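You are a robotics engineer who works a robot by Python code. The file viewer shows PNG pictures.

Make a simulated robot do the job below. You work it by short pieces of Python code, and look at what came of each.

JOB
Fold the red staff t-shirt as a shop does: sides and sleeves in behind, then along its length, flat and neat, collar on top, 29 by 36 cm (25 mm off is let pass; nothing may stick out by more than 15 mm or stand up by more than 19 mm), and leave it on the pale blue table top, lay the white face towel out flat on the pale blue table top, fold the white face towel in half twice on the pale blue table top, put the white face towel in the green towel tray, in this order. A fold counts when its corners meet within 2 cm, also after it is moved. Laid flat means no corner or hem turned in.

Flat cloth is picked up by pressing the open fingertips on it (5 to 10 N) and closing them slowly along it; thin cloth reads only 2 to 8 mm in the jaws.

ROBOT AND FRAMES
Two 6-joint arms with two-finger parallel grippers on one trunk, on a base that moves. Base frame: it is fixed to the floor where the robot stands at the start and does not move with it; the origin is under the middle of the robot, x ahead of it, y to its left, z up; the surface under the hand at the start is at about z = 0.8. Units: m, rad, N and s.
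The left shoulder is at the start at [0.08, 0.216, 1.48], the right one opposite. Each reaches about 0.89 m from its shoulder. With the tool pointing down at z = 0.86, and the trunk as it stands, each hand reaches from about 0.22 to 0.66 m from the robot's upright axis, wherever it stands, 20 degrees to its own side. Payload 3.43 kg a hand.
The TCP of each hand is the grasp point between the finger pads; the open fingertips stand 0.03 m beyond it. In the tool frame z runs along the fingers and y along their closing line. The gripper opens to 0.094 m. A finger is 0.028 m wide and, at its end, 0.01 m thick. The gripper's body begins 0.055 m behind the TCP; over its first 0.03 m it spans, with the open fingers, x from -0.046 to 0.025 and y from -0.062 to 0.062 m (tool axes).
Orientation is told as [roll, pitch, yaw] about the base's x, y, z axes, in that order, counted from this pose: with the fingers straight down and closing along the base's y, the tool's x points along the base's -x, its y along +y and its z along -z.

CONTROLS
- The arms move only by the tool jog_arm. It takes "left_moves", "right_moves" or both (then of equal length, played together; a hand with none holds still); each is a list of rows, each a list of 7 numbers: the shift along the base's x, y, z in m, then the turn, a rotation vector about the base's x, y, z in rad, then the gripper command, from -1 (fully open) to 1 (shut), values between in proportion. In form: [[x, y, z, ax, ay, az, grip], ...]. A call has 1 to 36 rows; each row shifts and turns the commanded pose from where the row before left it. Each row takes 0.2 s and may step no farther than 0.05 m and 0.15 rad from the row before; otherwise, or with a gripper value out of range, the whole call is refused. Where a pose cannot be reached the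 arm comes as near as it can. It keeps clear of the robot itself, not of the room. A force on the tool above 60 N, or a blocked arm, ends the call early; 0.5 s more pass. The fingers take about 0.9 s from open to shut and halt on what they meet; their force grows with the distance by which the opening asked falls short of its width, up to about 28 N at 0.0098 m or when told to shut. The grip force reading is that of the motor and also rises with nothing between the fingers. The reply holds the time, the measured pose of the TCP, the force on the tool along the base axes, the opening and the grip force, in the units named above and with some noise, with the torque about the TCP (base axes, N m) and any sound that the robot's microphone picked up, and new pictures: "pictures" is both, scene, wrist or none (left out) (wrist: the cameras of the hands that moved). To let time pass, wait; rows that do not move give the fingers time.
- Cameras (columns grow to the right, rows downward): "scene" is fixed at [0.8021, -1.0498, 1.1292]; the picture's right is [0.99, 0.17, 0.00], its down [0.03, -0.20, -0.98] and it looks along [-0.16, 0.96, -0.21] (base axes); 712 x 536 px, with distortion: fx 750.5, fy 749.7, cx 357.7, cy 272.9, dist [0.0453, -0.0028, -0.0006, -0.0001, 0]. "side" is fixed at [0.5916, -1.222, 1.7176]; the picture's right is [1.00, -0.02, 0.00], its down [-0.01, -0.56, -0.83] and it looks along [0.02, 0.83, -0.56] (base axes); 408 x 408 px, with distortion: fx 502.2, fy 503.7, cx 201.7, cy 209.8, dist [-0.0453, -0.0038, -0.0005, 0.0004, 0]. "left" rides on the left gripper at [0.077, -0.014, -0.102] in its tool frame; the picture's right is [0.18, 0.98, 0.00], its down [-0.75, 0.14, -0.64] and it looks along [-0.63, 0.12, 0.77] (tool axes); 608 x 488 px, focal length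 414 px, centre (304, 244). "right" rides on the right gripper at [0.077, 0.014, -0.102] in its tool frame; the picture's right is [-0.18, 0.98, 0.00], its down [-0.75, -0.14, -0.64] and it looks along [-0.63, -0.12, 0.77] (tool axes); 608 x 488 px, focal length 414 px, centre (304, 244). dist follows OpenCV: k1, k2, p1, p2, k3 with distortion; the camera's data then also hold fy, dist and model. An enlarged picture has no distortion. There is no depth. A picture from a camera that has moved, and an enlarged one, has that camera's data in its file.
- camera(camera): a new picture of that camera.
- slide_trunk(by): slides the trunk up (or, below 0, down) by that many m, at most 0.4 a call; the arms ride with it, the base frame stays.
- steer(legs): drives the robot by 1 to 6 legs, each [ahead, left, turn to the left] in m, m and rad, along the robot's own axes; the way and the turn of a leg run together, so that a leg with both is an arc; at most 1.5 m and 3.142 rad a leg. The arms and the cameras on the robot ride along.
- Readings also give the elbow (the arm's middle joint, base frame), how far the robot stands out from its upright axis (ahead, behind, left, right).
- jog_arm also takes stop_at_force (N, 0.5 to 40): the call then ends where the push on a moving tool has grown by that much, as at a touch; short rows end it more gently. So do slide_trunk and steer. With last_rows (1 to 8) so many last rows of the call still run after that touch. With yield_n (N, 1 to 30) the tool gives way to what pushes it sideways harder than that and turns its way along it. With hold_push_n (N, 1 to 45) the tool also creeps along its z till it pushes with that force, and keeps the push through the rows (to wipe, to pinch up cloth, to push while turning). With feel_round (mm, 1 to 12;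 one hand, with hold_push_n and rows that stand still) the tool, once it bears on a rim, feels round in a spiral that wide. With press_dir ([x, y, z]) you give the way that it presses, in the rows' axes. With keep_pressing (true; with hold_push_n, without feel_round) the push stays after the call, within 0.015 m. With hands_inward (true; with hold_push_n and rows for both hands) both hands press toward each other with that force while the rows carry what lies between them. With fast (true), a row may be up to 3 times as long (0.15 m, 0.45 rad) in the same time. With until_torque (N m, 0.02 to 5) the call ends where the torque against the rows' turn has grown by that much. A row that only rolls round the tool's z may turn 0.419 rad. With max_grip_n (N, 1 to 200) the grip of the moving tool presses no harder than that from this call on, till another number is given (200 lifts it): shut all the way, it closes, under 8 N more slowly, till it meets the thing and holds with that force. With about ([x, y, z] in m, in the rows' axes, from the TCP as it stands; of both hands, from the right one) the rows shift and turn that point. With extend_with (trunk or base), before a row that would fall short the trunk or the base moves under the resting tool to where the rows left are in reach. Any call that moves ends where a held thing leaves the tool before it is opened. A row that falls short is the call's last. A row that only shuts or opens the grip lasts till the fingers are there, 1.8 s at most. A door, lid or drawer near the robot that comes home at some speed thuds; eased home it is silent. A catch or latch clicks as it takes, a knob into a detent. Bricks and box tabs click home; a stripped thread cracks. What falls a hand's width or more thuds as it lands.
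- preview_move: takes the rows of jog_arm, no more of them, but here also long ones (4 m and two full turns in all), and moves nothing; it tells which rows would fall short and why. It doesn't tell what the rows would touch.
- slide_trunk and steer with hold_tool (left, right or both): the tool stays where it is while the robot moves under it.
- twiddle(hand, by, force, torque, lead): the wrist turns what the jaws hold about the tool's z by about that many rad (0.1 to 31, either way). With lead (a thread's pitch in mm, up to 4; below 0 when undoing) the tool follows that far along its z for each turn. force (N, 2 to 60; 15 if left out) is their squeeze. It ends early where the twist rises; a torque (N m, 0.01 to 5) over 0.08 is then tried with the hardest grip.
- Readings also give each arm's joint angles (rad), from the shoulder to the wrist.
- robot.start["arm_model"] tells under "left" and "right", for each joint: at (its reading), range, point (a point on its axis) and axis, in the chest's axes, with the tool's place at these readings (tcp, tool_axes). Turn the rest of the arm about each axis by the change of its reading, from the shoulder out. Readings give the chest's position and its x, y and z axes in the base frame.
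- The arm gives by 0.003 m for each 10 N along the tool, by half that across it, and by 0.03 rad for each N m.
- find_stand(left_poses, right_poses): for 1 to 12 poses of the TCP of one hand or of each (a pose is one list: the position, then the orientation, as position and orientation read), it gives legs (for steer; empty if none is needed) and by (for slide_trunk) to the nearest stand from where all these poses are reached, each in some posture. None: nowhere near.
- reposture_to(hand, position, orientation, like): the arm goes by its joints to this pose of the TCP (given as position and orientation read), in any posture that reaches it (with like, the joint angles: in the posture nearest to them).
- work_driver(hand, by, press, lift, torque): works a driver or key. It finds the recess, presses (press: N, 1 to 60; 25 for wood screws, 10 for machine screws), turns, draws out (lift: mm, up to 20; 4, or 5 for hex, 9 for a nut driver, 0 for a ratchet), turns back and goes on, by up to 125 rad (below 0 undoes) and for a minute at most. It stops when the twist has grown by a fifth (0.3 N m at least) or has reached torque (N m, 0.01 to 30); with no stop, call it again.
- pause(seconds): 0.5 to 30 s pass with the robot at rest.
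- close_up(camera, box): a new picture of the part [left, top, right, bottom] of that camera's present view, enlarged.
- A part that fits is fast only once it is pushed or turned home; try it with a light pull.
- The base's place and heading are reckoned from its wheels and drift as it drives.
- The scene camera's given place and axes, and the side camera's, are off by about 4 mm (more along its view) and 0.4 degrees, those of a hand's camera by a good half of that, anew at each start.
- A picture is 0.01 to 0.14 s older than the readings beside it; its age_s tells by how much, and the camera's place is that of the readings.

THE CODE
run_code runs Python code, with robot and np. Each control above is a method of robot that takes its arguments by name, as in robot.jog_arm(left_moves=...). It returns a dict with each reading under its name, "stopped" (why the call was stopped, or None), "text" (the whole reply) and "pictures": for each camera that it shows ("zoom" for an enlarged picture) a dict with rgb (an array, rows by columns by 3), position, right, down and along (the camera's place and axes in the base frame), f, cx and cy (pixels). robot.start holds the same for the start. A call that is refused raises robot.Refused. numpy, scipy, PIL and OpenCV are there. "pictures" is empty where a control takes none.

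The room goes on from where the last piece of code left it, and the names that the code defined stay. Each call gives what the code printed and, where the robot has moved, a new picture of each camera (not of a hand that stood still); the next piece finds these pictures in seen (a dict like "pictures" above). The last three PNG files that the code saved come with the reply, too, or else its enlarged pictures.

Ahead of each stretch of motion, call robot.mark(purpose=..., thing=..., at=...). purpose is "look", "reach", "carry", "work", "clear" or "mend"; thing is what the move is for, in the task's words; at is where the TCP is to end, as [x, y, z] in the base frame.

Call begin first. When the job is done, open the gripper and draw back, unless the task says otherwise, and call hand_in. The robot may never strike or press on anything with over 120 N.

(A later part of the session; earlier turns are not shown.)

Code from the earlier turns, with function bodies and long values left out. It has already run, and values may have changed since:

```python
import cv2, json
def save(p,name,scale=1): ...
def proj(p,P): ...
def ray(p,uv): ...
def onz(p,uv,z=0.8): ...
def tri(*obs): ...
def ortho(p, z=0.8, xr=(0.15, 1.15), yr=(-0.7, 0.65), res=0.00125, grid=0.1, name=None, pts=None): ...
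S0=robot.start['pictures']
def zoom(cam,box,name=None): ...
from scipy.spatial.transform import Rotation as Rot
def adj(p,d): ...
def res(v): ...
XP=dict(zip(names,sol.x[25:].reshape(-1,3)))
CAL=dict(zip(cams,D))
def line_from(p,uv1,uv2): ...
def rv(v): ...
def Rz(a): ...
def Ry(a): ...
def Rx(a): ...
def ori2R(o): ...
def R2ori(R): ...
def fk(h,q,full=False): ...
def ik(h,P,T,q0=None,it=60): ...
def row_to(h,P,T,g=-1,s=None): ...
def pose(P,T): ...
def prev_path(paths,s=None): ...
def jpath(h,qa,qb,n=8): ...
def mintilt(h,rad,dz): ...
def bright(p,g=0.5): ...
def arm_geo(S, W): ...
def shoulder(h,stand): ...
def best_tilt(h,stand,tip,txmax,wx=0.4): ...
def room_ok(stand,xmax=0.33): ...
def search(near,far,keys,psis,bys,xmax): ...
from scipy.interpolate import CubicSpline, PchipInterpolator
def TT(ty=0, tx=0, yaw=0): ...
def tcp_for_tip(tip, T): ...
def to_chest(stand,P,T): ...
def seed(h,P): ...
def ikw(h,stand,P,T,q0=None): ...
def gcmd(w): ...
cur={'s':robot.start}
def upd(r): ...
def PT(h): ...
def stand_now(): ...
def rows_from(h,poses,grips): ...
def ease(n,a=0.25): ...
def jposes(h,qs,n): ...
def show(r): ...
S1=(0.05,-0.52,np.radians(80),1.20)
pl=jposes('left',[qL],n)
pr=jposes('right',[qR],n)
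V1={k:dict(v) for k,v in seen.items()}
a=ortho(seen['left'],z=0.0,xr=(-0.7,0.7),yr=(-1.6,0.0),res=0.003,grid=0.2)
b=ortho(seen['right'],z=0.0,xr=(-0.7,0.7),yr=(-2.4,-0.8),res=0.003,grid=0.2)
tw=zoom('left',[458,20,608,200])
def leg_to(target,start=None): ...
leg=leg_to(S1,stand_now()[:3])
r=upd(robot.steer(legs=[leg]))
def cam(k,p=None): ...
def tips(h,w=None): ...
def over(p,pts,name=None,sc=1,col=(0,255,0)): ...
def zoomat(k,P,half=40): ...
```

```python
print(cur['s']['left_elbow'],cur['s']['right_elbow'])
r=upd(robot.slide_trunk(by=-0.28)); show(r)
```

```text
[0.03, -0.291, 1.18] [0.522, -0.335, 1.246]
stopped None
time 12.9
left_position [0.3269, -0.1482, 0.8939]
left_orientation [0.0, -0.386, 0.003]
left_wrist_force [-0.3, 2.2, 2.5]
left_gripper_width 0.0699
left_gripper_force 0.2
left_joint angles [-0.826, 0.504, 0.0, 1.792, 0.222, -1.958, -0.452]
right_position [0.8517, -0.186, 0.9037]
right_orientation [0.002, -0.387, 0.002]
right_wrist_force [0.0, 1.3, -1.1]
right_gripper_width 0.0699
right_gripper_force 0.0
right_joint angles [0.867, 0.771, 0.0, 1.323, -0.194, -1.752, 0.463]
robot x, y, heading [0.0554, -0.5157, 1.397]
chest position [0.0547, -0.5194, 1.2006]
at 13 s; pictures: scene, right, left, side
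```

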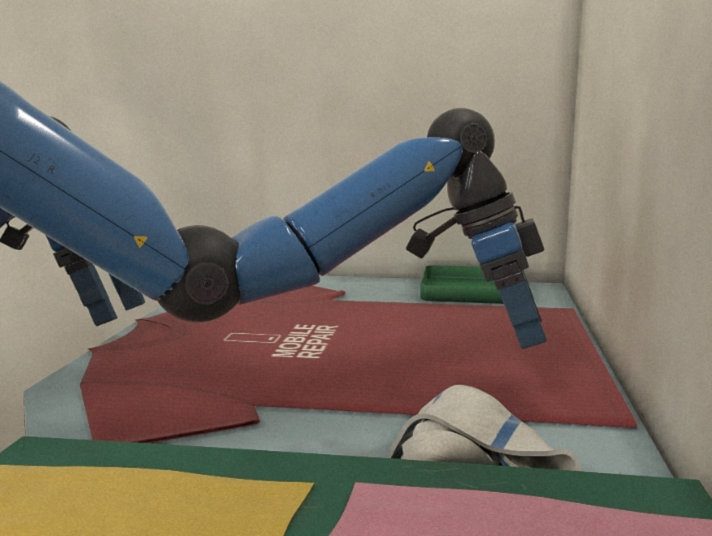

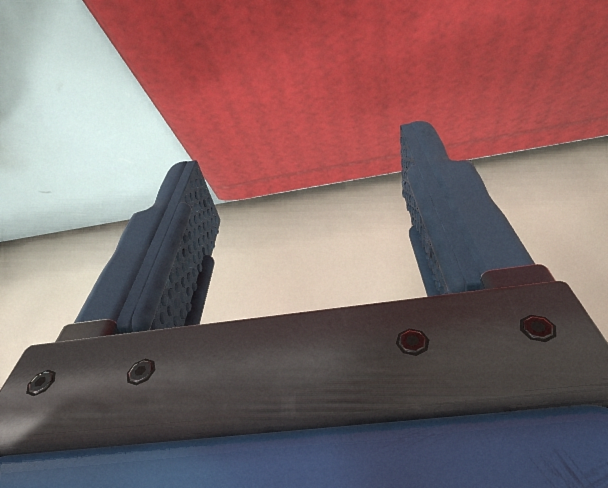

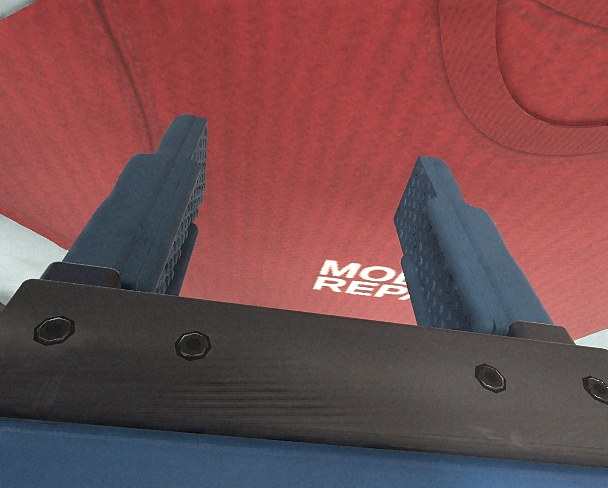

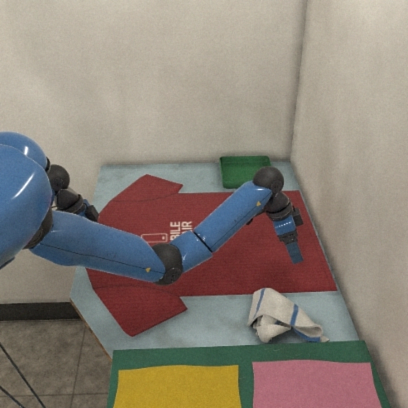

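```python
for uv in [(220,201),(400,170),(607,135),(83,0),(185,150)]: print(uv,onz(seen['right'],uv,0.802).round(4))
print('table back edge',onz(seen['right'],(0,242),0.798).round(4),onz(seen['right'],(120,220),0.798).round(4))
a=ortho(seen['left'],z=0.802,xr=(0.25,0.6),yr=(-0.35,0.05),res=0.0007,grid=0.05,pts=[XP[k] for k in ['rsh','rneck','rap']]); b=ortho(seen['right'],z=0.802,xr=(0.7,1.05),yr=(-0.4,0.0),res=0.0007,grid=0.05,pts=[XP['hemR']])
save(np.hstack([a,b]),'a.png')
def spline_poses(way,n,ts=None,a=0.25,lin=False):
    # way: list of (P,T) incl. the start
    m=len(way); 
    if ts is None: ts=np.linspace(0,1,m)
    Ps=np.array([w[0] for w in way]); T0=way[0][1]
    rs=np.array([Rot.from_matrix(w[1]@T0.T).as_rotvec() for w in way])
    Y=np.hstack([Ps,rs]); tt=ease(n,a)
    if lin or m==2: V=np.stack([np.interp(tt,ts,Y[:,k]) for k in range(6)],1)
    else: V=PchipInterpolator(ts,Y)(tt)
    return [(v[:3],rv(v[3:])@T0) for v in V]
def W(tip,ty=0,tx=0,yaw=0):
    T=TT(ty,tx,yaw); return (tcp_for_tip(tip,T),T)
def chk(h,poses,stand=None,q0=None,every=1):
    stand=stand or stand_now(); q=np.array(cur['s'][h+'_joint angles']) if q0 is None else q0; out=[]
    for P,T in poses:
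        q,e=ikw(h,stand,P,T,q); out.append(np.r_[q,e])
    out=np.array(out); print(h,'err %.4f'%out[:,7].max(),'J1 %.2f..%.2f'%(out[:,0].min(),out[:,0].max()),'elbow %.2f..%.2f'%(out[:,3].min(),out[:,3].max()),'roll %.2f..%.2f'%(out[:,4].min(),out[:,4].max()),'wrist %.2f..%.2f'%(out[:,5].min(),out[:,5].max()),'J7 %.2f..%.2f'%(out[:,6].min(),out[:,6].max()))
    return out
wl=[PT('left'),W((0.328,-0.172,.8),20),W((0.33,-0.04,.93),15,20),W((0.36,0.11,1.06),12,30),W((0.33,-0.01,.93),15,25),W((0.328,-0.14,.81),18,15)]
wr=[PT('right'),W((0.94,-0.158,.8),22),W((0.935,-0.08,.87),22,18),W((0.93,-0.0,.93),22,35),W((0.935,-0.07,.87),22,27),W((0.94,-0.13,.81),22,15)]
pl=spline_poses(wl,36); pr=spline_poses(wr,36); chk('left',pl); chk('right',pr)
print(robot.preview_move(left_moves=rows_from('left',pl,[0]*36),right_moves=rows_from('right',pr,[0]*36))['text'])
```

```text
(220, 201) [ 0.972  -0.2592  0.802 ]
(400, 170) [ 0.9695 -0.1344  0.802 ]
(607, 135) [ 0.9676 -0.0071  0.802 ]
(83, 0) [ 0.826  -0.2629  0.802 ]
(185, 150) [ 0.9169 -0.2607  0.802 ]
table back edge [ 0.9851 -0.4441  0.798 ] [ 0.9812 -0.3407  0.798 ]
Traceback (most recent call last):
  File "code20", line 5, in <module>
    save(np.hstack([a,b]),'a.png')
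         ~~~~~~~~~^^^^^^^
ValueError: all the input array dimensions except for the concatenation axis must match exactly, but along dimension 0, the array at index 0 has size 500 and the array at index 1 has size 501
at 13 s; pictures: none, as the robot has not moved
```

```python
def hs(ims):
    H=max(i.shape[0] for i in ims); return np.hstack([np.pad(i,((0,H-i.shape[0]),(0,4),(0,0))) for i in ims])
save(hs([a,b]),'a.png')
def spline_poses(way,n,ts=None,a=0.25,lin=False):
    m=len(way); 
    if ts is None: ts=np.linspace(0,1,m)
    Ps=np.array([w[0] for w in way]); T0=way[0][1]
    rs=np.array([Rot.from_matrix(w[1]@T0.T).as_rotvec() for w in way])
    Y=np.hstack([Ps,rs]); tt=ease(n,a)
    if lin or m==2: V=np.stack([np.interp(tt,ts,Y[:,k]) for k in range(6)],1)
    else: V=PchipInterpolator(ts,Y)(np.clip(tt,0,ts[-1]))
    return [(v[:3],rv(v[3:])@T0) for v in V]
def W(tip,ty=0,tx=0,yaw=0):
    T=TT(ty,tx,yaw); return (tcp_for_tip(tip,T),T)
def chk(h,poses,stand=None,q0=None,every=1):
    stand=stand or stand_now(); q=np.array(cur['s'][h+'_joint angles']) if q0 is None else q0; out=[]
    for P,T in poses:
        q,e=ikw(h,stand,P,T,q); out.append(np.r_[q,e])
    out=np.array(out); print(h,'err %.4f'%out[:,7].max(),'J1 %.2f..%.2f'%(out[:,0].min(),out[:,0].max()),'elbow %.2f..%.2f'%(out[:,3].min(),out[:,3].max()),'roll %.2f..%.2f'%(out[:,4].min(),out[:,4].max()),'wrist %.2f..%.2f'%(out[:,5].min(),out[:,5].max()),'J7 %.2f..%.2f'%(out[:,6].min(),out[:,6].max()))
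    return out
wl=[PT('left'),W((0.328,-0.172,.8),20),W((0.33,-0.04,.93),15,20),W((0.36,0.11,1.06),12,30),W((0.33,-0.01,.93),15,25),W((0.328,-0.14,.81),18,15)]
wr=[PT('right'),W((0.94,-0.158,.8),22),W((0.935,-0.08,.87),22,18),W((0.93,-0.0,.93),22,35),W((0.935,-0.07,.87),22,27),W((0.94,-0.13,.81),22,15)]
pl=spline_poses(wl,36); pr=spline_poses(wr,36); chk('left',pl); chk('right',pr)
print(robot.preview_move(left_moves=rows_from('left',pl,[0]*36),right_moves=rows_from('right',pr,[0]*36))['text'])
```

```text
left err 0.0001 J1 -0.92..-0.68 elbow 1.17..1.80 roll -0.24..0.22 wrist -1.96..-1.77 J7 -0.89..-0.45
right err 0.0001 J1 0.84..0.93 elbow 0.45..1.30 roll -0.19..0.28 wrist -1.73..-1.13 J7 0.46..0.65
every row is in reach
at 13 s; pictures: scene, side, a.png
```

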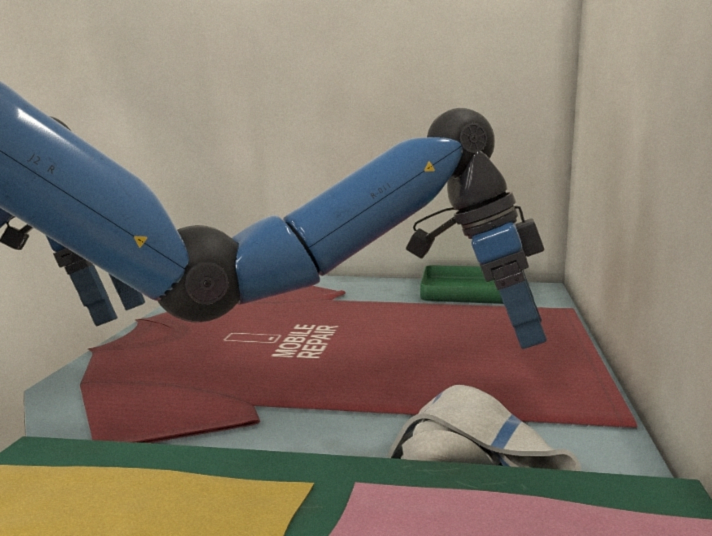

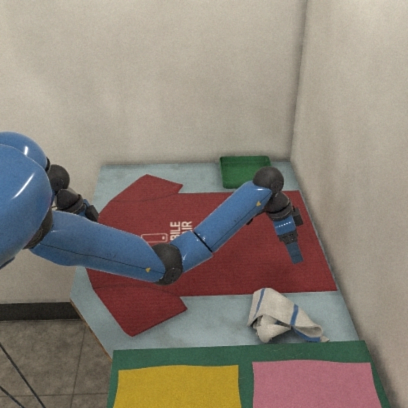

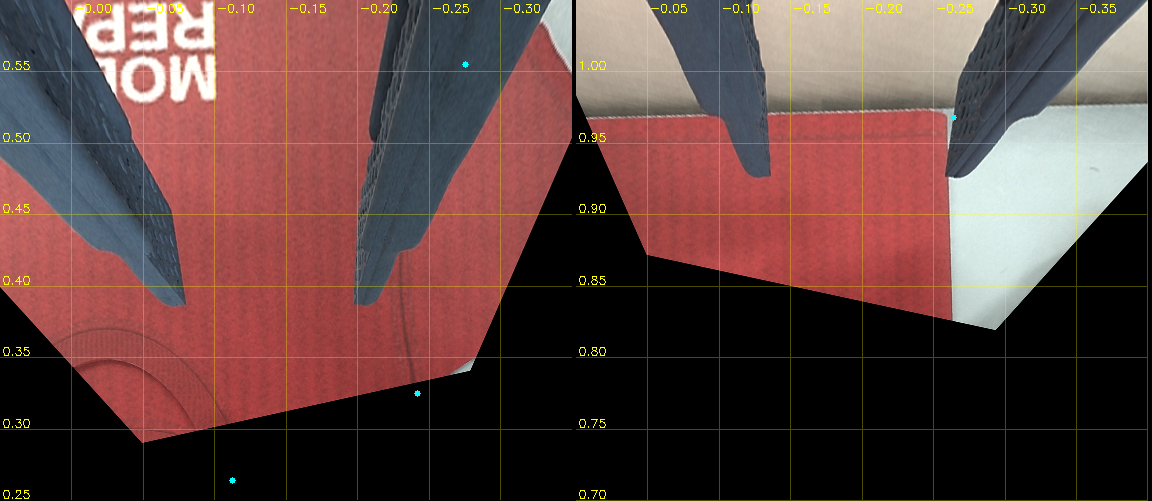

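```python
def G(h): return gcmd(cur['s'][h+'_gripper_width'])
def go(left=None,right=None,n=None,gl=None,gr=None,ts=None,a=0.25,lin=False,dry=False,v=0.03,w=0.1,**kw):
    ways={}
    if left is not None: ways['left']=[PT('left')]+list(left)
    if right is not None: ways['right']=[PT('right')]+list(right)
    if n is None:
        for n in range(2,37):
            m=0
            for h,way in ways.items():
                A_=np.array(rows_from(h,spline_poses(way,n,ts,a,lin),[0]*n))
                m=max(m,np.linalg.norm(A_[:,:3],axis=1).max()/v,np.linalg.norm(A_[:,3:6],axis=1).max()/w)
            if m<=1: break
    args={}
    for h,way in ways.items():
        g=gl if h=='left' else gr
        if g is None: g=GR[h]
        gs=[g]*n if np.isscalar(g) else list(np.interp(np.arange(1,n+1)/n,*g))
        ps=spline_poses(way,n,ts,a,lin)
        if dry: chk(h,ps)
        args[h+'_moves']=rows_from(h,ps,gs)
    tx=robot.preview_move(**args)['text']
    if dry or 'every row' not in tx:
        print('n',n,tx)
        if dry or not kw.get('extend_with'): return None
    r=upd(robot.jog_arm(**args,**kw))
    for h in ways: GR[h]=args[h+'_moves'][-1][6]
    return r
GR={'left':gcmd(0.07),'right':gcmd(0.07)}
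def brief(r):
    if r is None: print('not moved'); return
    print('t',r['time'],'stopped',r['stopped'],'chest',r['chest position'])
    for h in ['left','right']:
        P=np.array(r[h+'_position']); T=ori2R(r[h+'_orientation']); tip=P+0.03*T[:,2]; tip[2]-=0.0135*abs(T[2,0])
        print(' ',h,'tip',tip.round(4),'ori',r[h+'_orientation'],'F',r[h+'_wrist_force'],'w',r[h+'_gripper_width'],'gf',r[h+'_gripper_force'])
robot.mark(purpose='reach',thing='red staff t-shirt',at=[0.327,-0.172,0.832])
r=go([W((0.338,-0.171,.808),20)],[W((0.944,-0.156,.808),22)],v=0.022); brief(r)
z=lambda g,n: [[0,0,0,0,0,0,g]]*n
r=upd(robot.jog_arm(left_moves=z(GR['left'],5),right_moves=z(GR['right'],5),hold_push_n=7,press_dir=[0,0,-1])); brief(r); print(r['text'])
```

```text
t 14.7 stopped None chest [0.0549, -0.5192, 1.2005]
  left tip [ 0.3381 -0.1714  0.8069] ori [0.0, -0.353, 0.004] F [-1.1, 0.7, 1.2] w 0.0699 gf 0.1
  right tip [ 0.9442 -0.1565  0.8073] ori [-0.002, -0.384, 0.0] F [-1.3, 0.4, -2.6] w 0.0699 gf 0.0
t 15.9 stopped None chest [0.0533, -0.5201, 1.2007]
  left tip [ 0.3378 -0.1714  0.8023] ori [0.003, -0.349, 0.002] F [1.1, -0.6, 6.2] w 0.0699 gf 0.5
  right tip [ 0.9446 -0.1561  0.8018] ori [0.0, -0.389, 0.0] F [-0.7, -1.4, 6.9] w 0.0699 gf 0.1
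time: 15.9
left_position: [0.3275, -0.1715, 0.8351]
left_orientation: [0.003, -0.349, 0.002]
left_wrist_force: [1.1, -0.6, 6.2]
left_mean force: [0.83, -0.07, 2.62]
left_ft_torque: [0.21, 0.38, 0.14]
left_gripper_width: 0.0699
left_gripper_force: 0.5
left_joint angles: [-0.876, 0.414, 0.0, 1.74, 0.175, -1.843, -0.447]
left_elbow: [0.011, -0.314, 0.884]
right_position: [0.9332, -0.1561, 0.8347]
right_orientation: [0.0, -0.389, 0.0]
right_wrist_force: [-0.7, -1.4, 6.9]
right_mean force: [-0.94, -0.12, 3.13]
right_ft_torque: [0.13, -0.28, 0.26]
right_gripper_width: 0.0699
right_gripper_force: 0.1
right_joint angles: [0.89, 1.154, 0.0, 0.332, -0.204, -1.15, 0.562]
right_elbow: [0.583, -0.308, 1.088]
left joints allow a turn about the tool's z of: [2.443, -3.316]
right joints allow a turn about the tool's z of: [2.443, -3.491]
trunk travel left (down, up): [-0.532, 0.308]
robot x, y, heading: [0.0554, -0.5157, 1.397]
stands out: [0.56, 0.39, 0.32, 0.84]
chest position: [0.0533, -0.5201, 1.2007]
chest axes: [[0.17, 0.9854, 0.0009], [-0.9854, 0.17, -0.0011], [-0.0013, -0.0007, 1.0]]
at 16 s; pictures: scene, right, left, side
```

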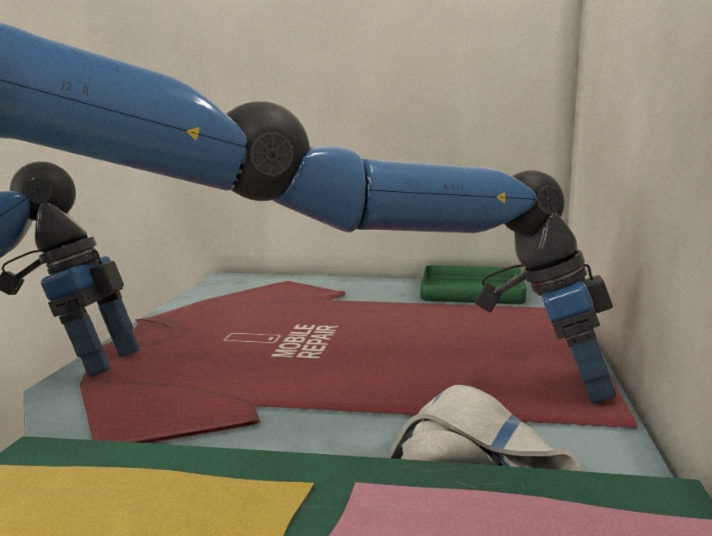

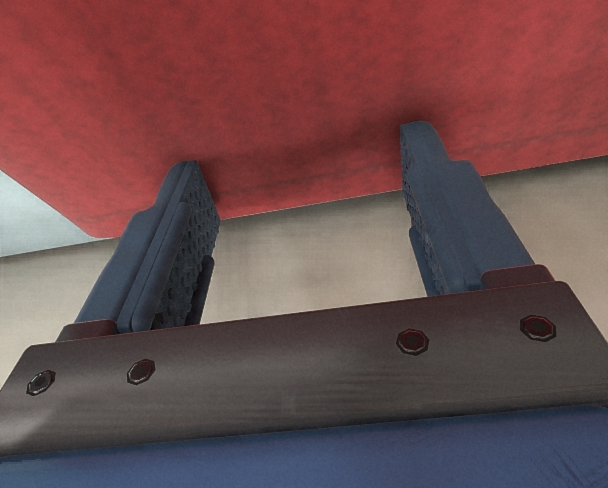

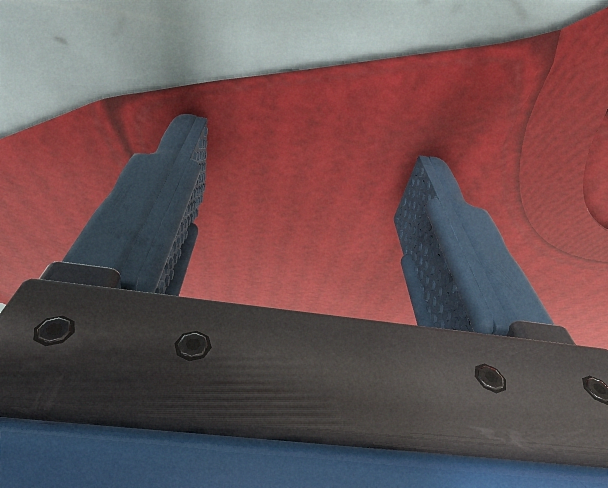

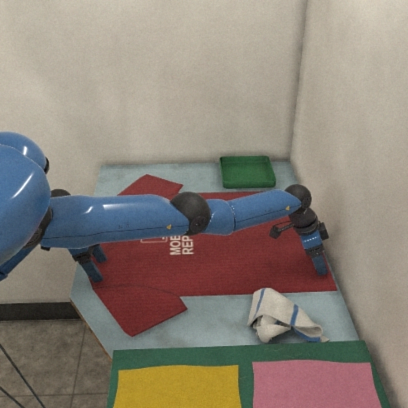

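```python
def close_rows(g0,n=9): return [[0,0,0,0,0,0,float(g)] for g in np.linspace(g0,1,n+1)[1:]]+[[0,0,0,0,0,0,1.0]]
r=upd(robot.jog_arm(left_moves=close_rows(GR['left']),right_moves=close_rows(GR['right']),hold_push_n=7,press_dir=[0,0,-1])); brief(r)
GR={'left':1.0,'right':1.0}
z1=zoomat('scene',PT('right')[0]-[0,0,0.02],45); z2=zoomat('scene',PT('left')[0]-[0,0,0.02],45)
```

```text
t 24.9 stopped None chest [0.0529, -0.5201, 1.2006]
  left tip [ 0.3376 -0.1709  0.8024] ori [0.003, -0.352, 0.002] F [3.3, -0.1, 6.6] w 0.0059 gf 22.4
  right tip [ 0.9445 -0.1559  0.8019] ori [0.0, -0.386, 0.002] F [-3.5, 1.9, 7.0] w 0.0065 gf 7.9
at 25 s; pictures: scene, right, left, side, 223_zoom.png, 224_zoom.png
```

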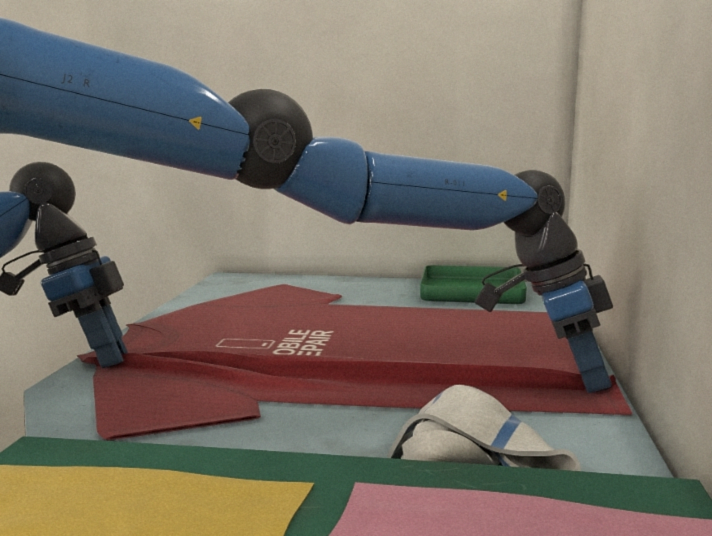

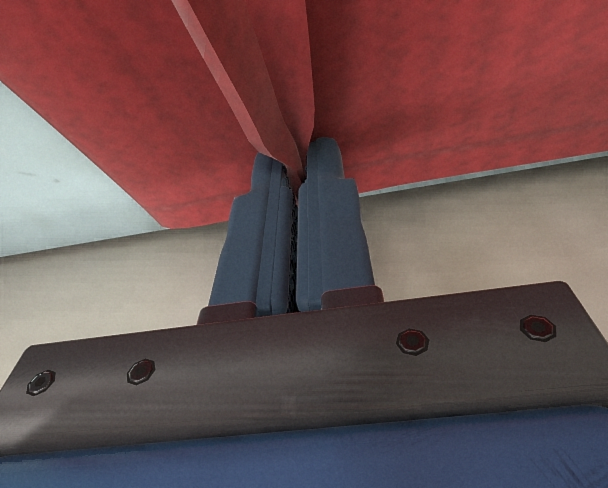

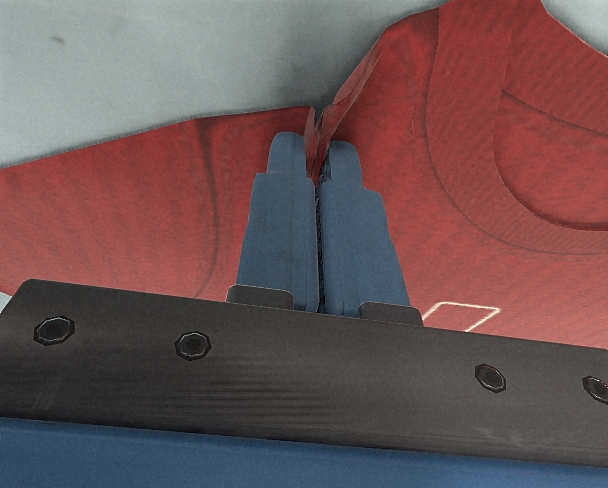

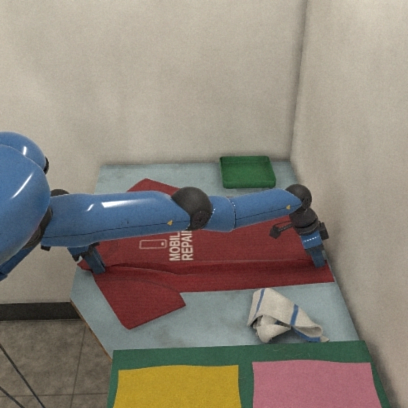

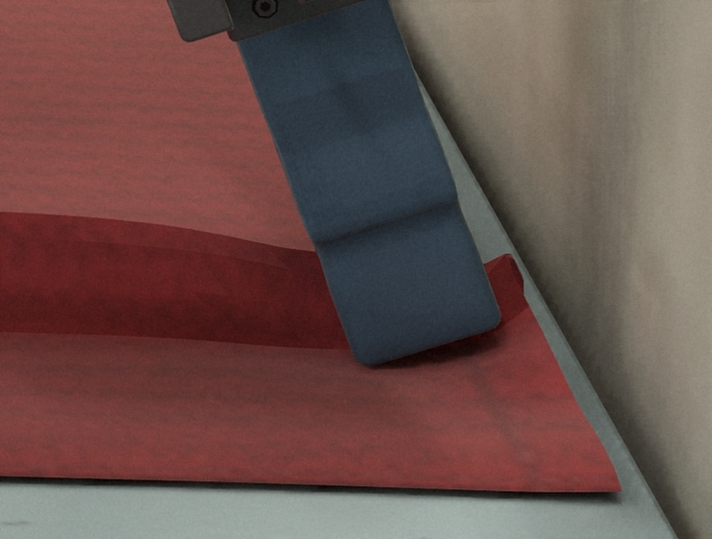

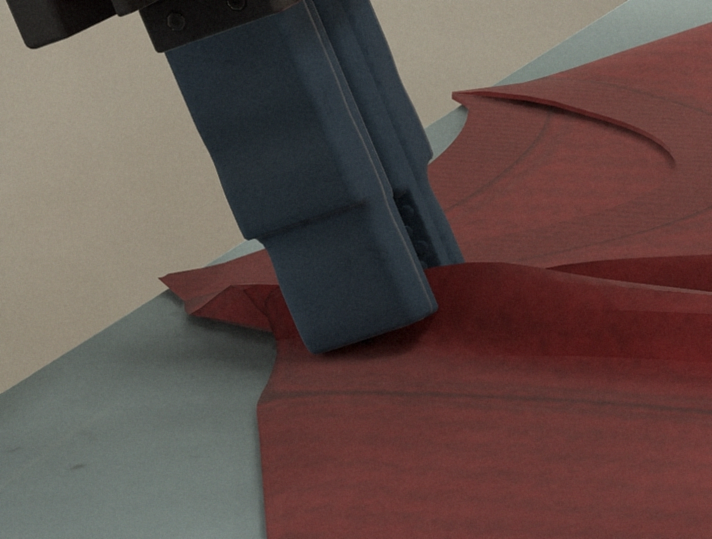

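```python
robot.mark(purpose='work',thing='red staff t-shirt',at=[0.36,0.10,1.09])
r=go([W((0.339,-0.150,.835),19,4),W((0.345,-0.045,.935),16,18)],[W((0.943,-0.137,.832),22,6),W((0.94,-0.045,.915),22,28)],ts=[0,0.27,1],v=0.022); brief(r)
z1=zoom('scene',[420,200,712,420]); z2=zoom('scene',[40,200,332,420])
```

```text
t 28.0 stopped None chest [0.0552, -0.5191, 1.1997]
  left tip [ 0.3458 -0.0451  0.9304] ori [0.319, -0.258, -0.087] F [1.6, -2.2, -0.7] w 0.0057 gf 22.0
  right tip [ 0.9398 -0.0453  0.9081] ori [0.522, -0.333, -0.192] F [-0.8, -1.6, -4.3] w 0.0062 gf 7.5
at 29 s; pictures: scene, right, left, side, 228_zoom.png, 229_zoom.png
```

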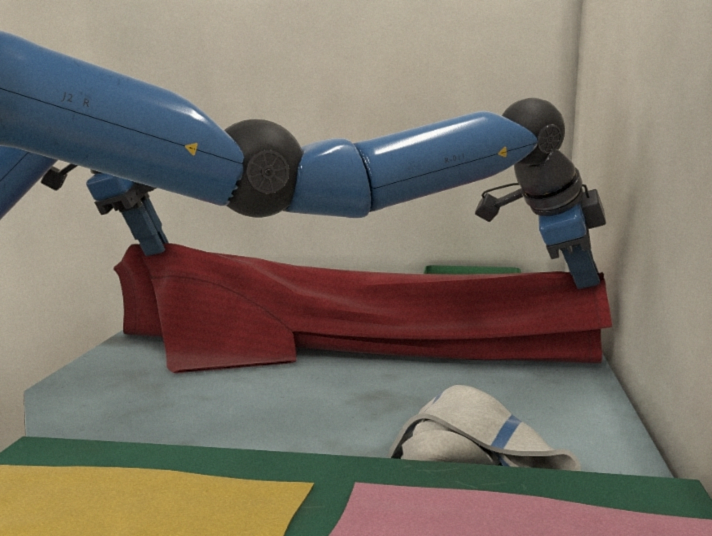

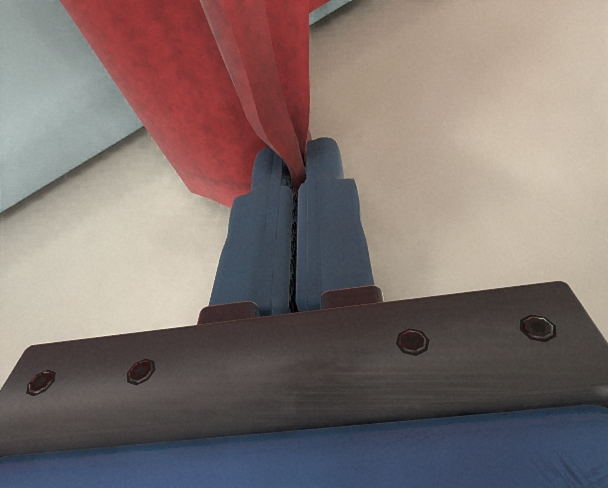

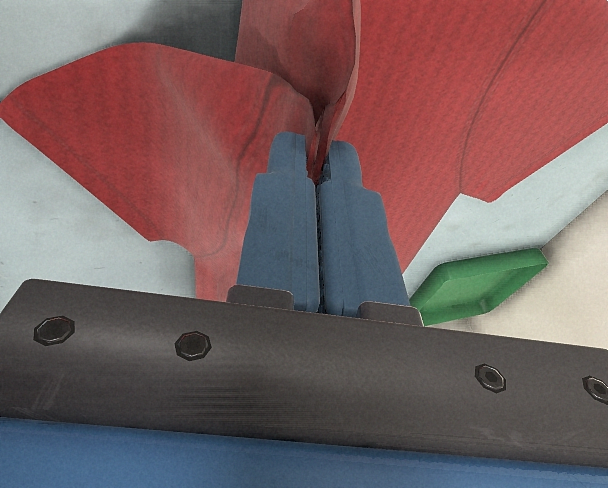

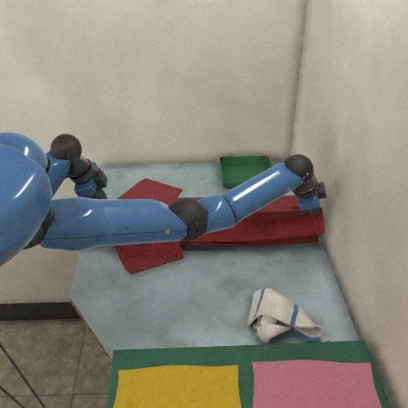

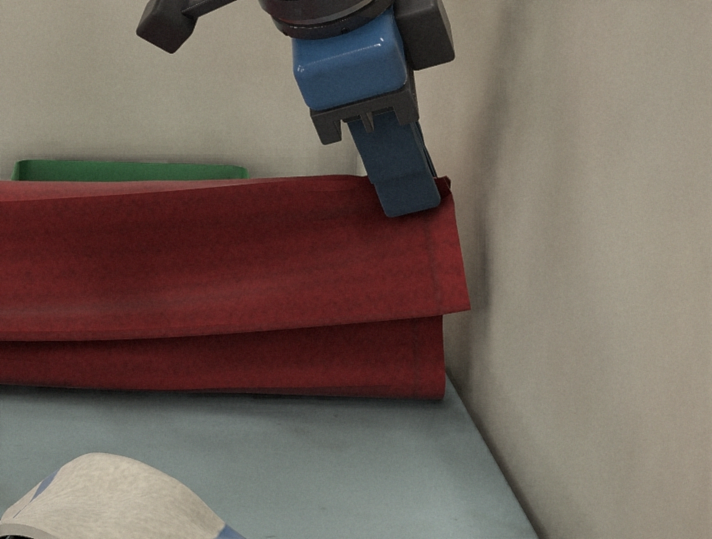

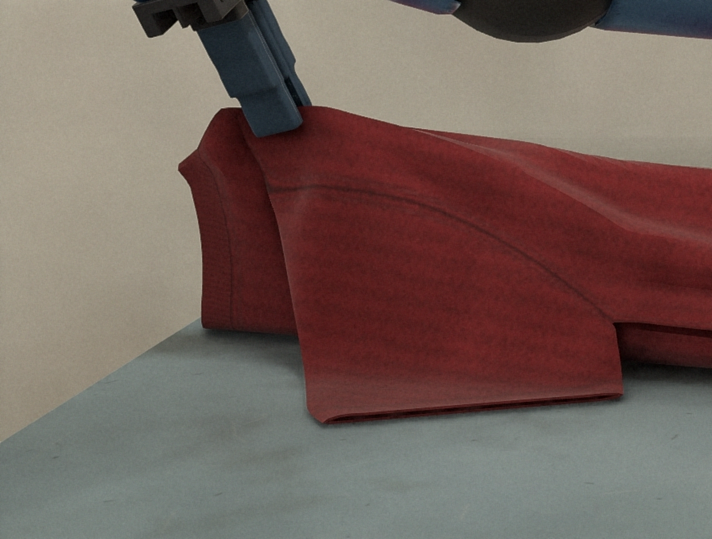

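```python
def nearx(far,y,z,L=0.609): return far[0]-np.sqrt(L*L-(y-far[1])**2-(z-far[2])**2)
f1=(0.941,-0.03,0.922); f2=(0.941,-0.012,0.935)
r=go([W((nearx(f1,0.025,0.995),0.025,0.995),14,24),W((nearx(f2,0.10,1.06),0.10,1.06),12,30)],[W(f1,22,31),W(f2,22,35)],v=0.022); brief(r)
z1=zoom('scene',[420,200,712,420]); z2=zoom('scene',[60,130,400,386])
```

```text
t 32.2 stopped None chest [0.0551, -0.5189, 1.1997]
  left tip [0.3552 0.0992 1.0606] ori [0.536, -0.181, -0.11] F [1.4, 0.8, -1.3] w 0.0057 gf 21.5
  right tip [ 0.9409 -0.0118  0.9347] ori [0.639, -0.312, -0.22] F [-0.5, -0.2, -3.0] w 0.0062 gf 7.7
at 33 s; pictures: scene, right, left, side, 233_zoom.png, 234_zoom.png
```

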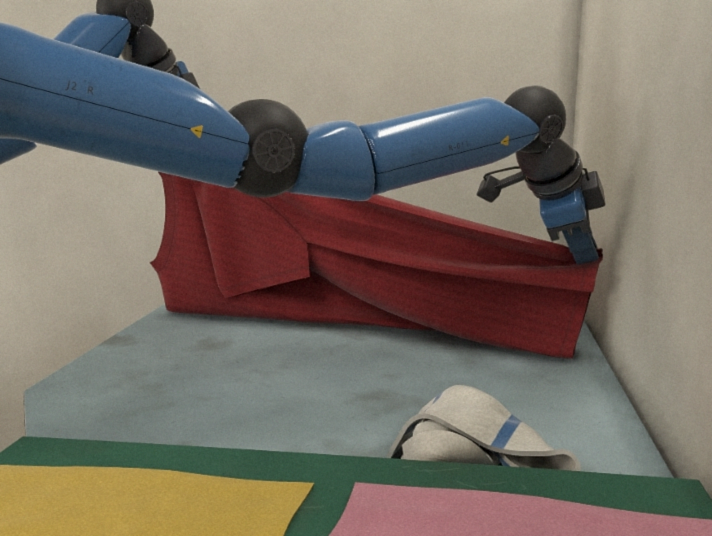

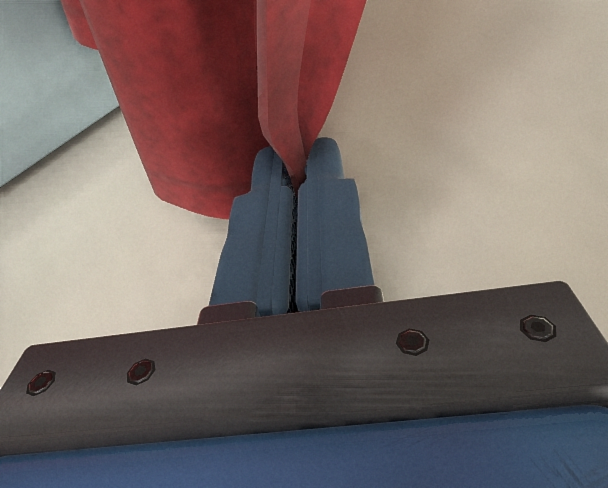

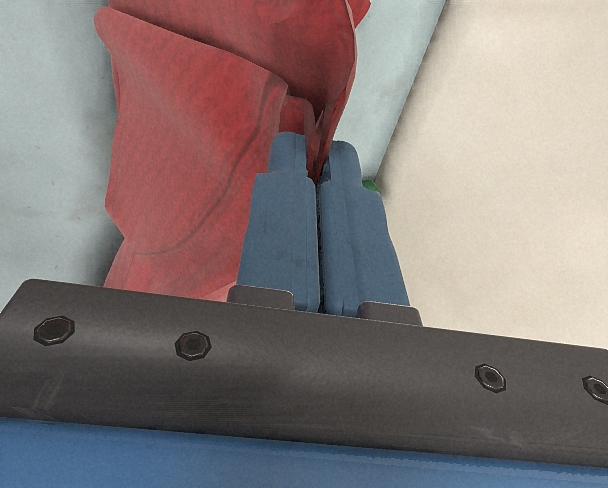

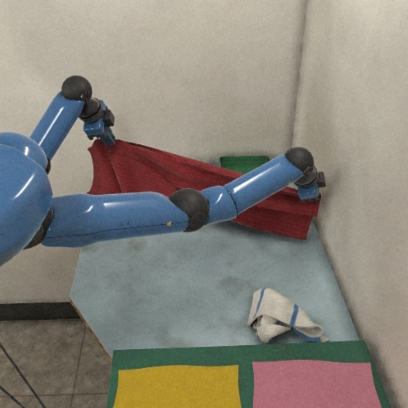

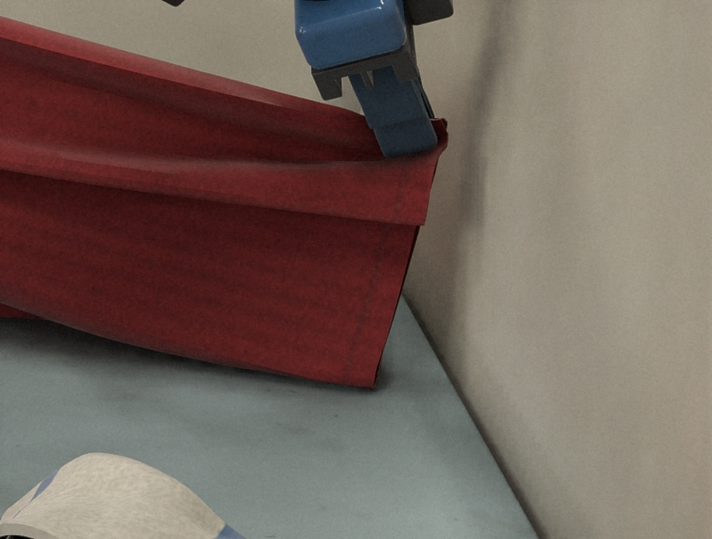

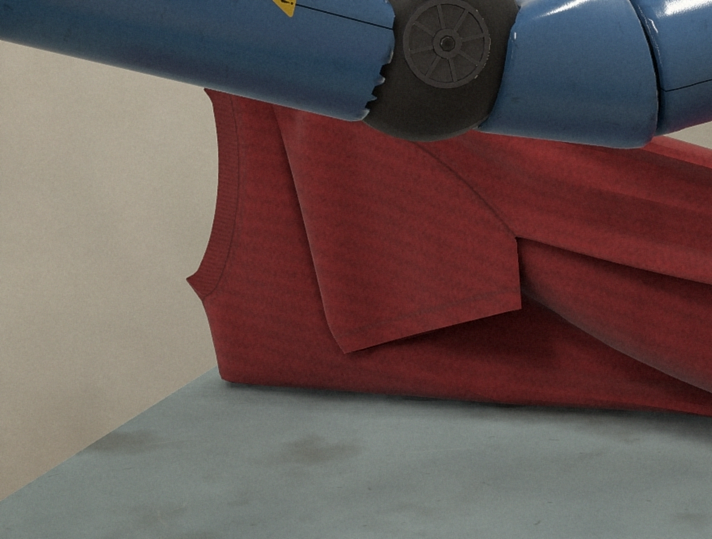

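```python
OFF=np.array([0.001,0.005,0])
def cam(k,p=None):
    p=p or seen[k]
    if k in ('side','scene'):
        q=adj(p,CAL[k]); q['position']=q['position']+OFF; return q
    return p
sc=cam('scene')
print('tip',tri((sc,(226,297)),(seen['left'],(100,8))))
print('lower',tri((sc,(310,277)),(seen['left'],(106,205))))
print('armpit',tri((sc,(308,243)),(seen['left'],(124,237))))
print('hem flap',tri((sc,(595,292)),(seen['right'],(158,198))))
print('base near',onz(sc,(167,310),0.805),'base far',onz(sc,(574,357),0.805),onz(sc,(420,326),0.805),onz(sc,(300,320),0.805))
```

```text
tip (array([0.40240065, 0.06939928, 0.83734581]), [1.7385411272678126, 4.981898174209538])
lower (array([0.54681681, 0.03780731, 0.88037259]), [2.6770660030331617, 4.907140345795805])
armpit (array([0.54117094, 0.04364391, 0.92860623]), [4.842047366121072, 9.243758378454489])
hem flap (array([ 0.94916143, -0.05837861,  0.89867723]), [0.08419247492641484, 0.2809460827193918])
base near [0.29194782 0.09809865 0.805     ] base far [ 0.93008327 -0.04406917  0.805     ] [0.71438569 0.07081138 0.805     ] [0.52416475 0.07381702 0.805     ]
at 33 s; pictures: none, as the robot has not moved
```

```python
f1=(0.941,-0.014,0.933); f2=(0.941,-0.025,0.922); f3=(0.941,-0.05,0.905)
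r=go([W((nearx(f1,0.086,1.036),0.086,1.036),13,29),W((nearx(f2,0.02,0.982),0.02,0.982),16,25),W((nearx(f3,-0.06,0.915),-0.06,0.915),20,20)],[W(f1,22,35),W(f2,22,34),W(f3,22,32)],ts=[0,0.15,0.53,1],v=0.02); brief(r)
z1=zoom('scene',[420,200,712,420]); z2=zoom('scene',[40,200,332,420])
```

```text
t 36.0 stopped None chest [0.0551, -0.519, 1.1997]
  left tip [ 0.3327 -0.0598  0.9148] ori [0.37, -0.326, -0.122] F [1.4, 1.6, 0.5] w 0.0057 gf 21.4
  right tip [ 0.941  -0.0503  0.9052] ori [0.599, -0.325, -0.213] F [-0.2, 2.1, -2.3] w 0.0062 gf 7.3
at 36 s; pictures: scene, right, left, side, 238_zoom.png, 239_zoom.png
```

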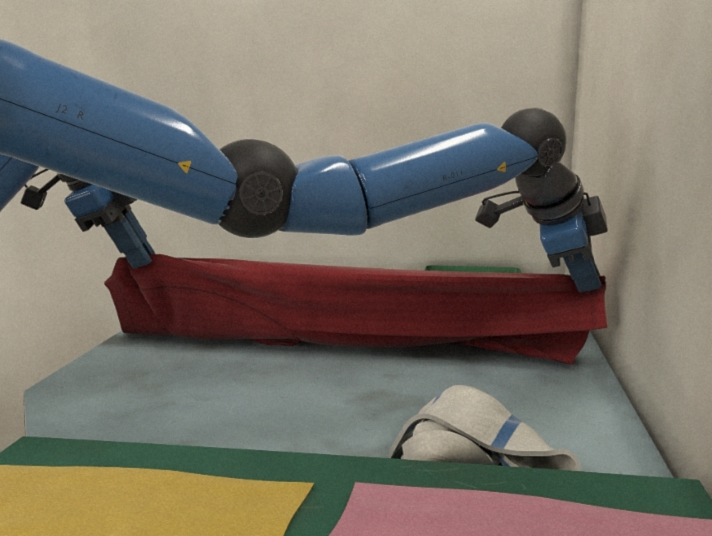

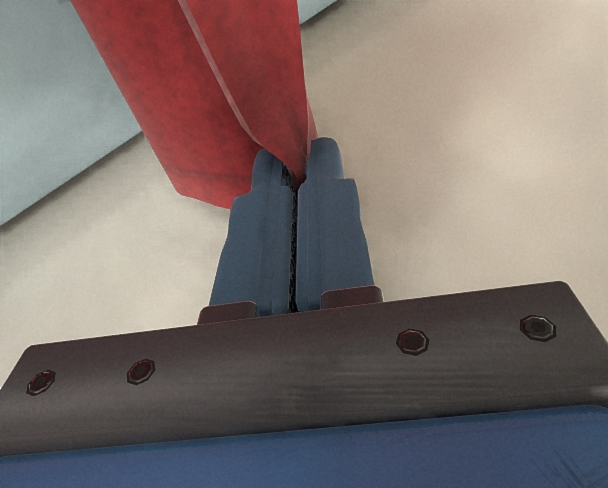

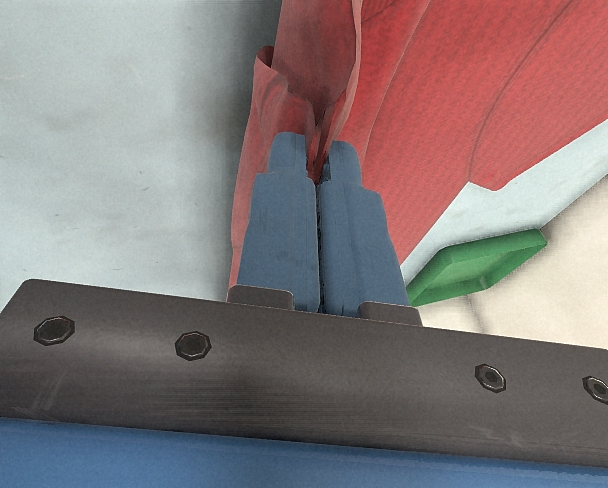

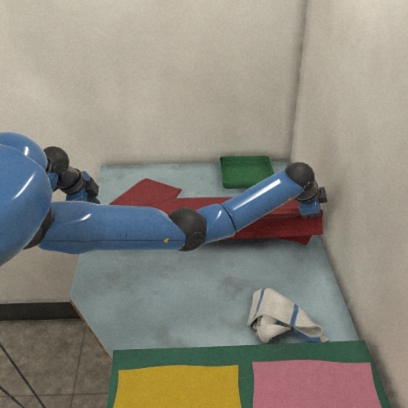

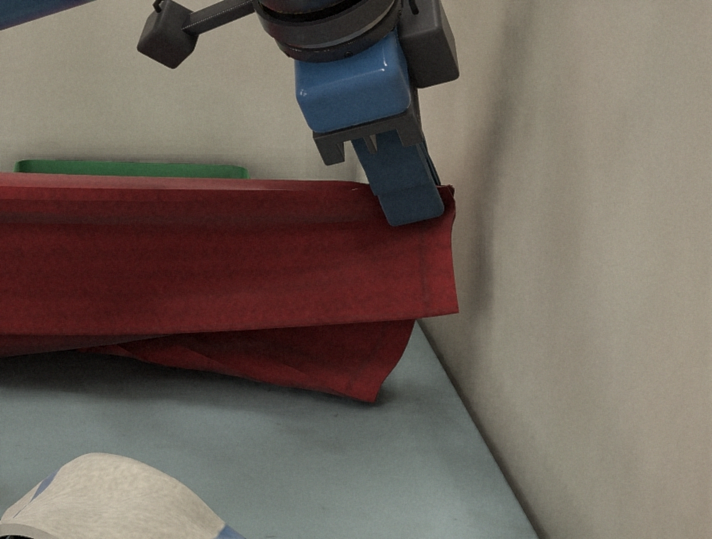

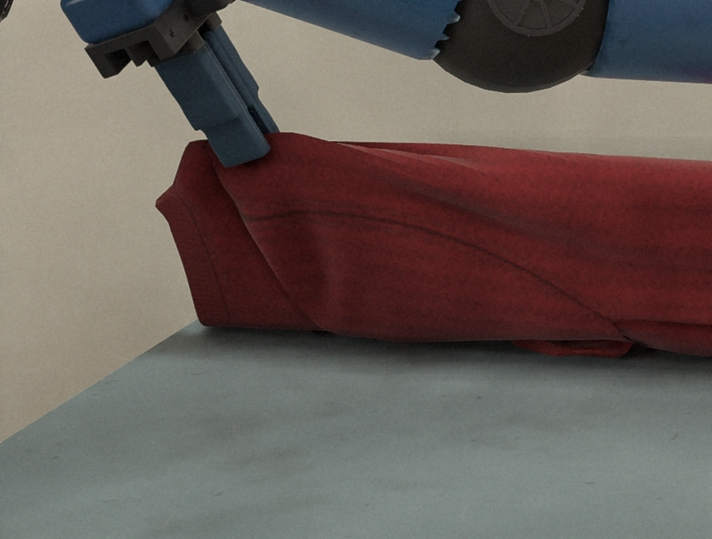

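```python
sc=cam('scene')
print('hem flap',tri((sc,(606,328)),(seen['right'],(177,193))))
print('base near',onz(sc,(123,332),0.805),'base far',onz(sc,(574,363),0.803),'sleeve bit',onz(sc,(297,343),0.803),onz(sc,(255,342),0.803))
print('left armpit',onz(seen['left'],(469,182),0.801),'lsl',onz(seen['left'],(495,190),0.804))
z1=zoom('scene',[230,300,350,390]); z2=zoom('side',[170,170,340,270])
```

```text
hem flap (array([ 0.9611432 , -0.09165511,  0.8614634 ]), [0.9876901464111391, 2.735956548698817])
base near [ 0.27973462 -0.0331346   0.805     ] base far [ 0.92805863 -0.06347505  0.803     ] sleeve bit [ 0.54728078 -0.03882413  0.803     ] [ 0.48651107 -0.04390569  0.803     ]
left armpit [0.53898126 0.20428951 0.801     ] lsl [0.55933132 0.25187827 0.804     ]
at 36 s; pictures: 241_zoom.png, 242_zoom.png
```

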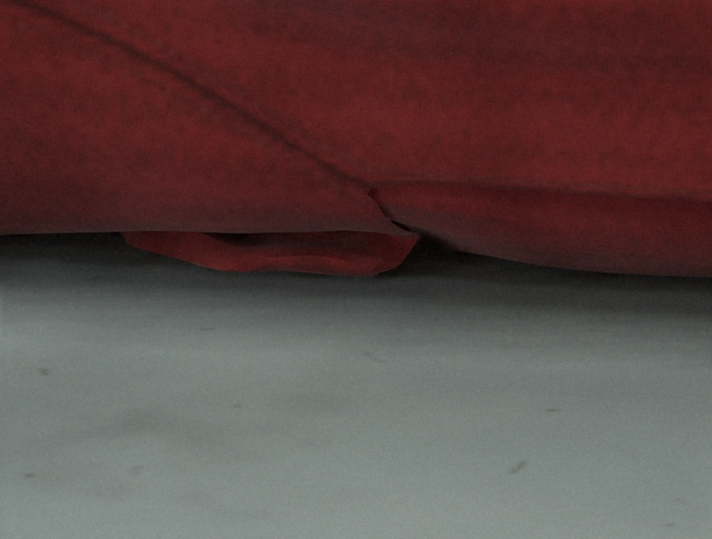

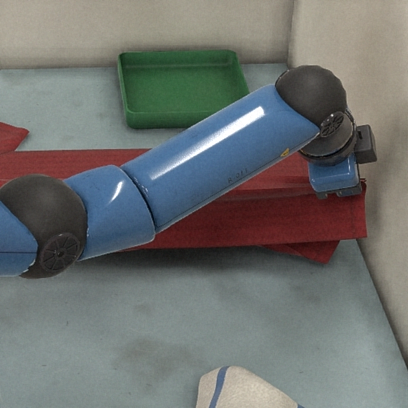

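```python
zs_=cam('side',zoom('side',[270,180,338,248],'a.png')); zc=cam('scene',zoom('scene',[520,255,640,375],'b.png')); zr=zoom('right',[100,0,380,260],'c.png')
print(zs_['rgb'].shape,zc['rgb'].shape,zr['rgb'].shape)
```

```text
(408, 408, 3) (539, 712, 3) (488, 608, 3)
at 36 s; pictures: a.png, b.png, c.png
```

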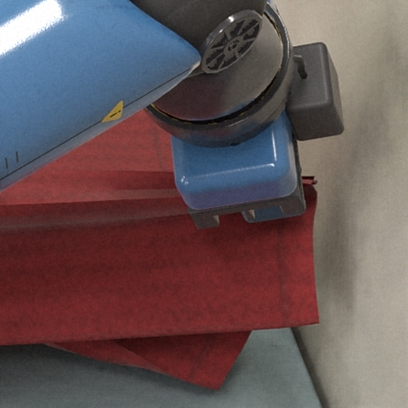

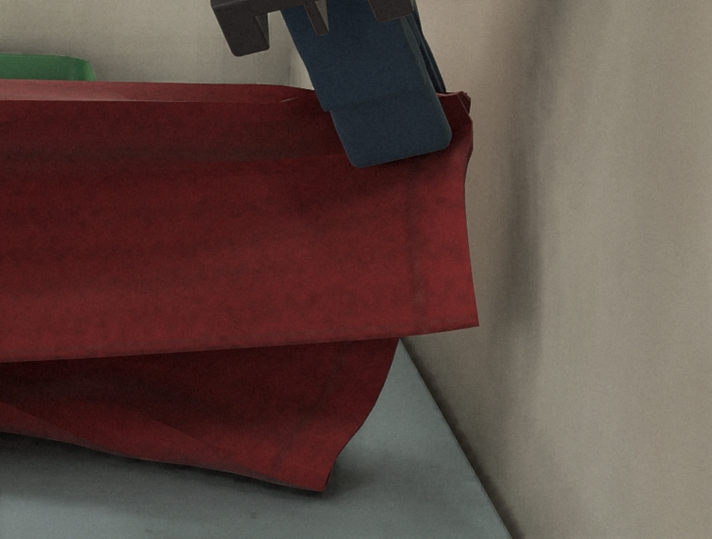

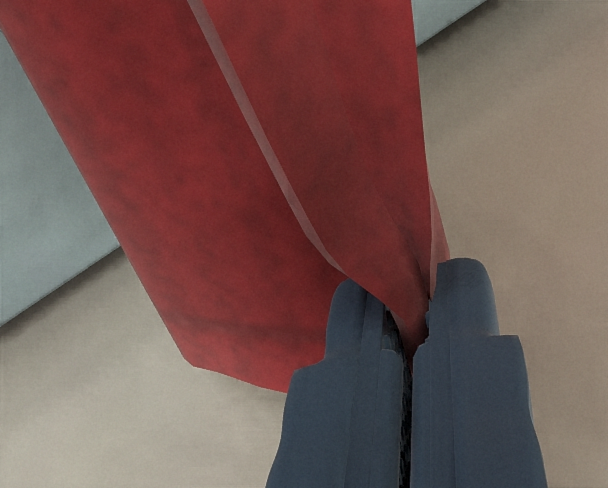

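```python
print(tri((zs_,(320,323)),(zc,(479,326)),(zr,(192,365))))
print(tri((zs_,(320,323)),(zc,(479,326))))
print('tab',tri((zs_,(316,182)),(zc,(467,96))))
print('body',tri((zs_,(220,389)),(zc,(324,490))))
# flap edge as lines
def edge_pt(p1,a1,b1,p2,a2,b2,x):
    n1,d1=line_from(p1,a1,b1); n2,d2=line_from(p2,a2,b2)
    return np.linalg.solve(np.array([n1,n2,[1,0,0]]),[d1,d2,x])
for x in [0.82,0.88,0.95]: print(edge_pt(zc,(0,362),(400,336),zr,(0,22),(185,358),x).round(3))
P,T=PT('right'); print('outer finger tip',(P+T@np.array([0,-0.013,0.03])).round(3))
```

```text
(array([ 0.96337729, -0.09143047,  0.86090631]), [2.835964576156254, 4.567893744522679, 6.670376473460743])
(array([ 0.96197069, -0.09562999,  0.86229321]), [1.257927890065215, 2.046683179975114])
tab (array([ 0.95953783, -0.06288454,  0.92085395]), [0.9563871491428244, 1.471967124481139])
body (array([ 0.92604753, -0.07138933,  0.80399495]), [1.28995403056946, 2.0900165037056517])
[ 0.82  -0.073  0.837]
[ 0.88  -0.081  0.847]
[ 0.95  -0.089  0.858]
outer finger tip [ 0.941 -0.061  0.903]
at 36 s; pictures: none, as the robot has not moved
```

```python
F=[((0.940,-0.078,0.887),20,50),((0.939,-0.112,0.862),20,52),((0.938,-0.145,0.838),21,42),((0.937,-0.170,0.821),22,28),((0.937,-0.183,0.814),22,18)]
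N=[((-0.090,0.893),20,19),((-0.125,0.866),21,17),((-0.158,0.840),22,13),((-0.183,0.822),23,7),((-0.196,0.814),23,2)]
wl=[W((nearx(f[0],*n_[0]),*n_[0]),n_[1],n_[2]) for f,n_ in zip(F,N)]; wr=[W(*f) for f in F]
ts=[0,0.24,0.45,0.66,0.86,1]
go(wl,wr,ts=ts,n=20,dry=True)
r=go(wl[:3],wr[:3],ts=[0,0.36,0.68,1],n=12); brief(r)
z1=zoom('scene',[420,240,712,460]); z2=zoom('scene',[40,240,332,460])
```

```text
left err 0.0001 J1 -0.93..-0.81 elbow 1.79..1.91 roll -0.09..0.16 wrist -1.90..-1.84 J7 -0.70..-0.42
right err 0.0001 J1 0.91..1.09 elbow 0.78..1.02 roll 0.13..0.72 wrist -1.34..-1.11 J7 0.38..0.58
n 20 every row is in reach
t 39.2 stopped None chest [0.0551, -0.5191, 1.1997]
  left tip [ 0.3287 -0.1581  0.8402] ori [0.248, -0.377, -0.091] F [0.7, 2.4, 0.4] w 0.0057 gf 21.7
  right tip [ 0.9379 -0.1455  0.8378] ori [0.764, -0.271, -0.251] F [-0.1, 2.2, -1.5] w 0.0062 gf 7.7
at 40 s; pictures: scene, right, left, side, 249_zoom.png, 250_zoom.png
```

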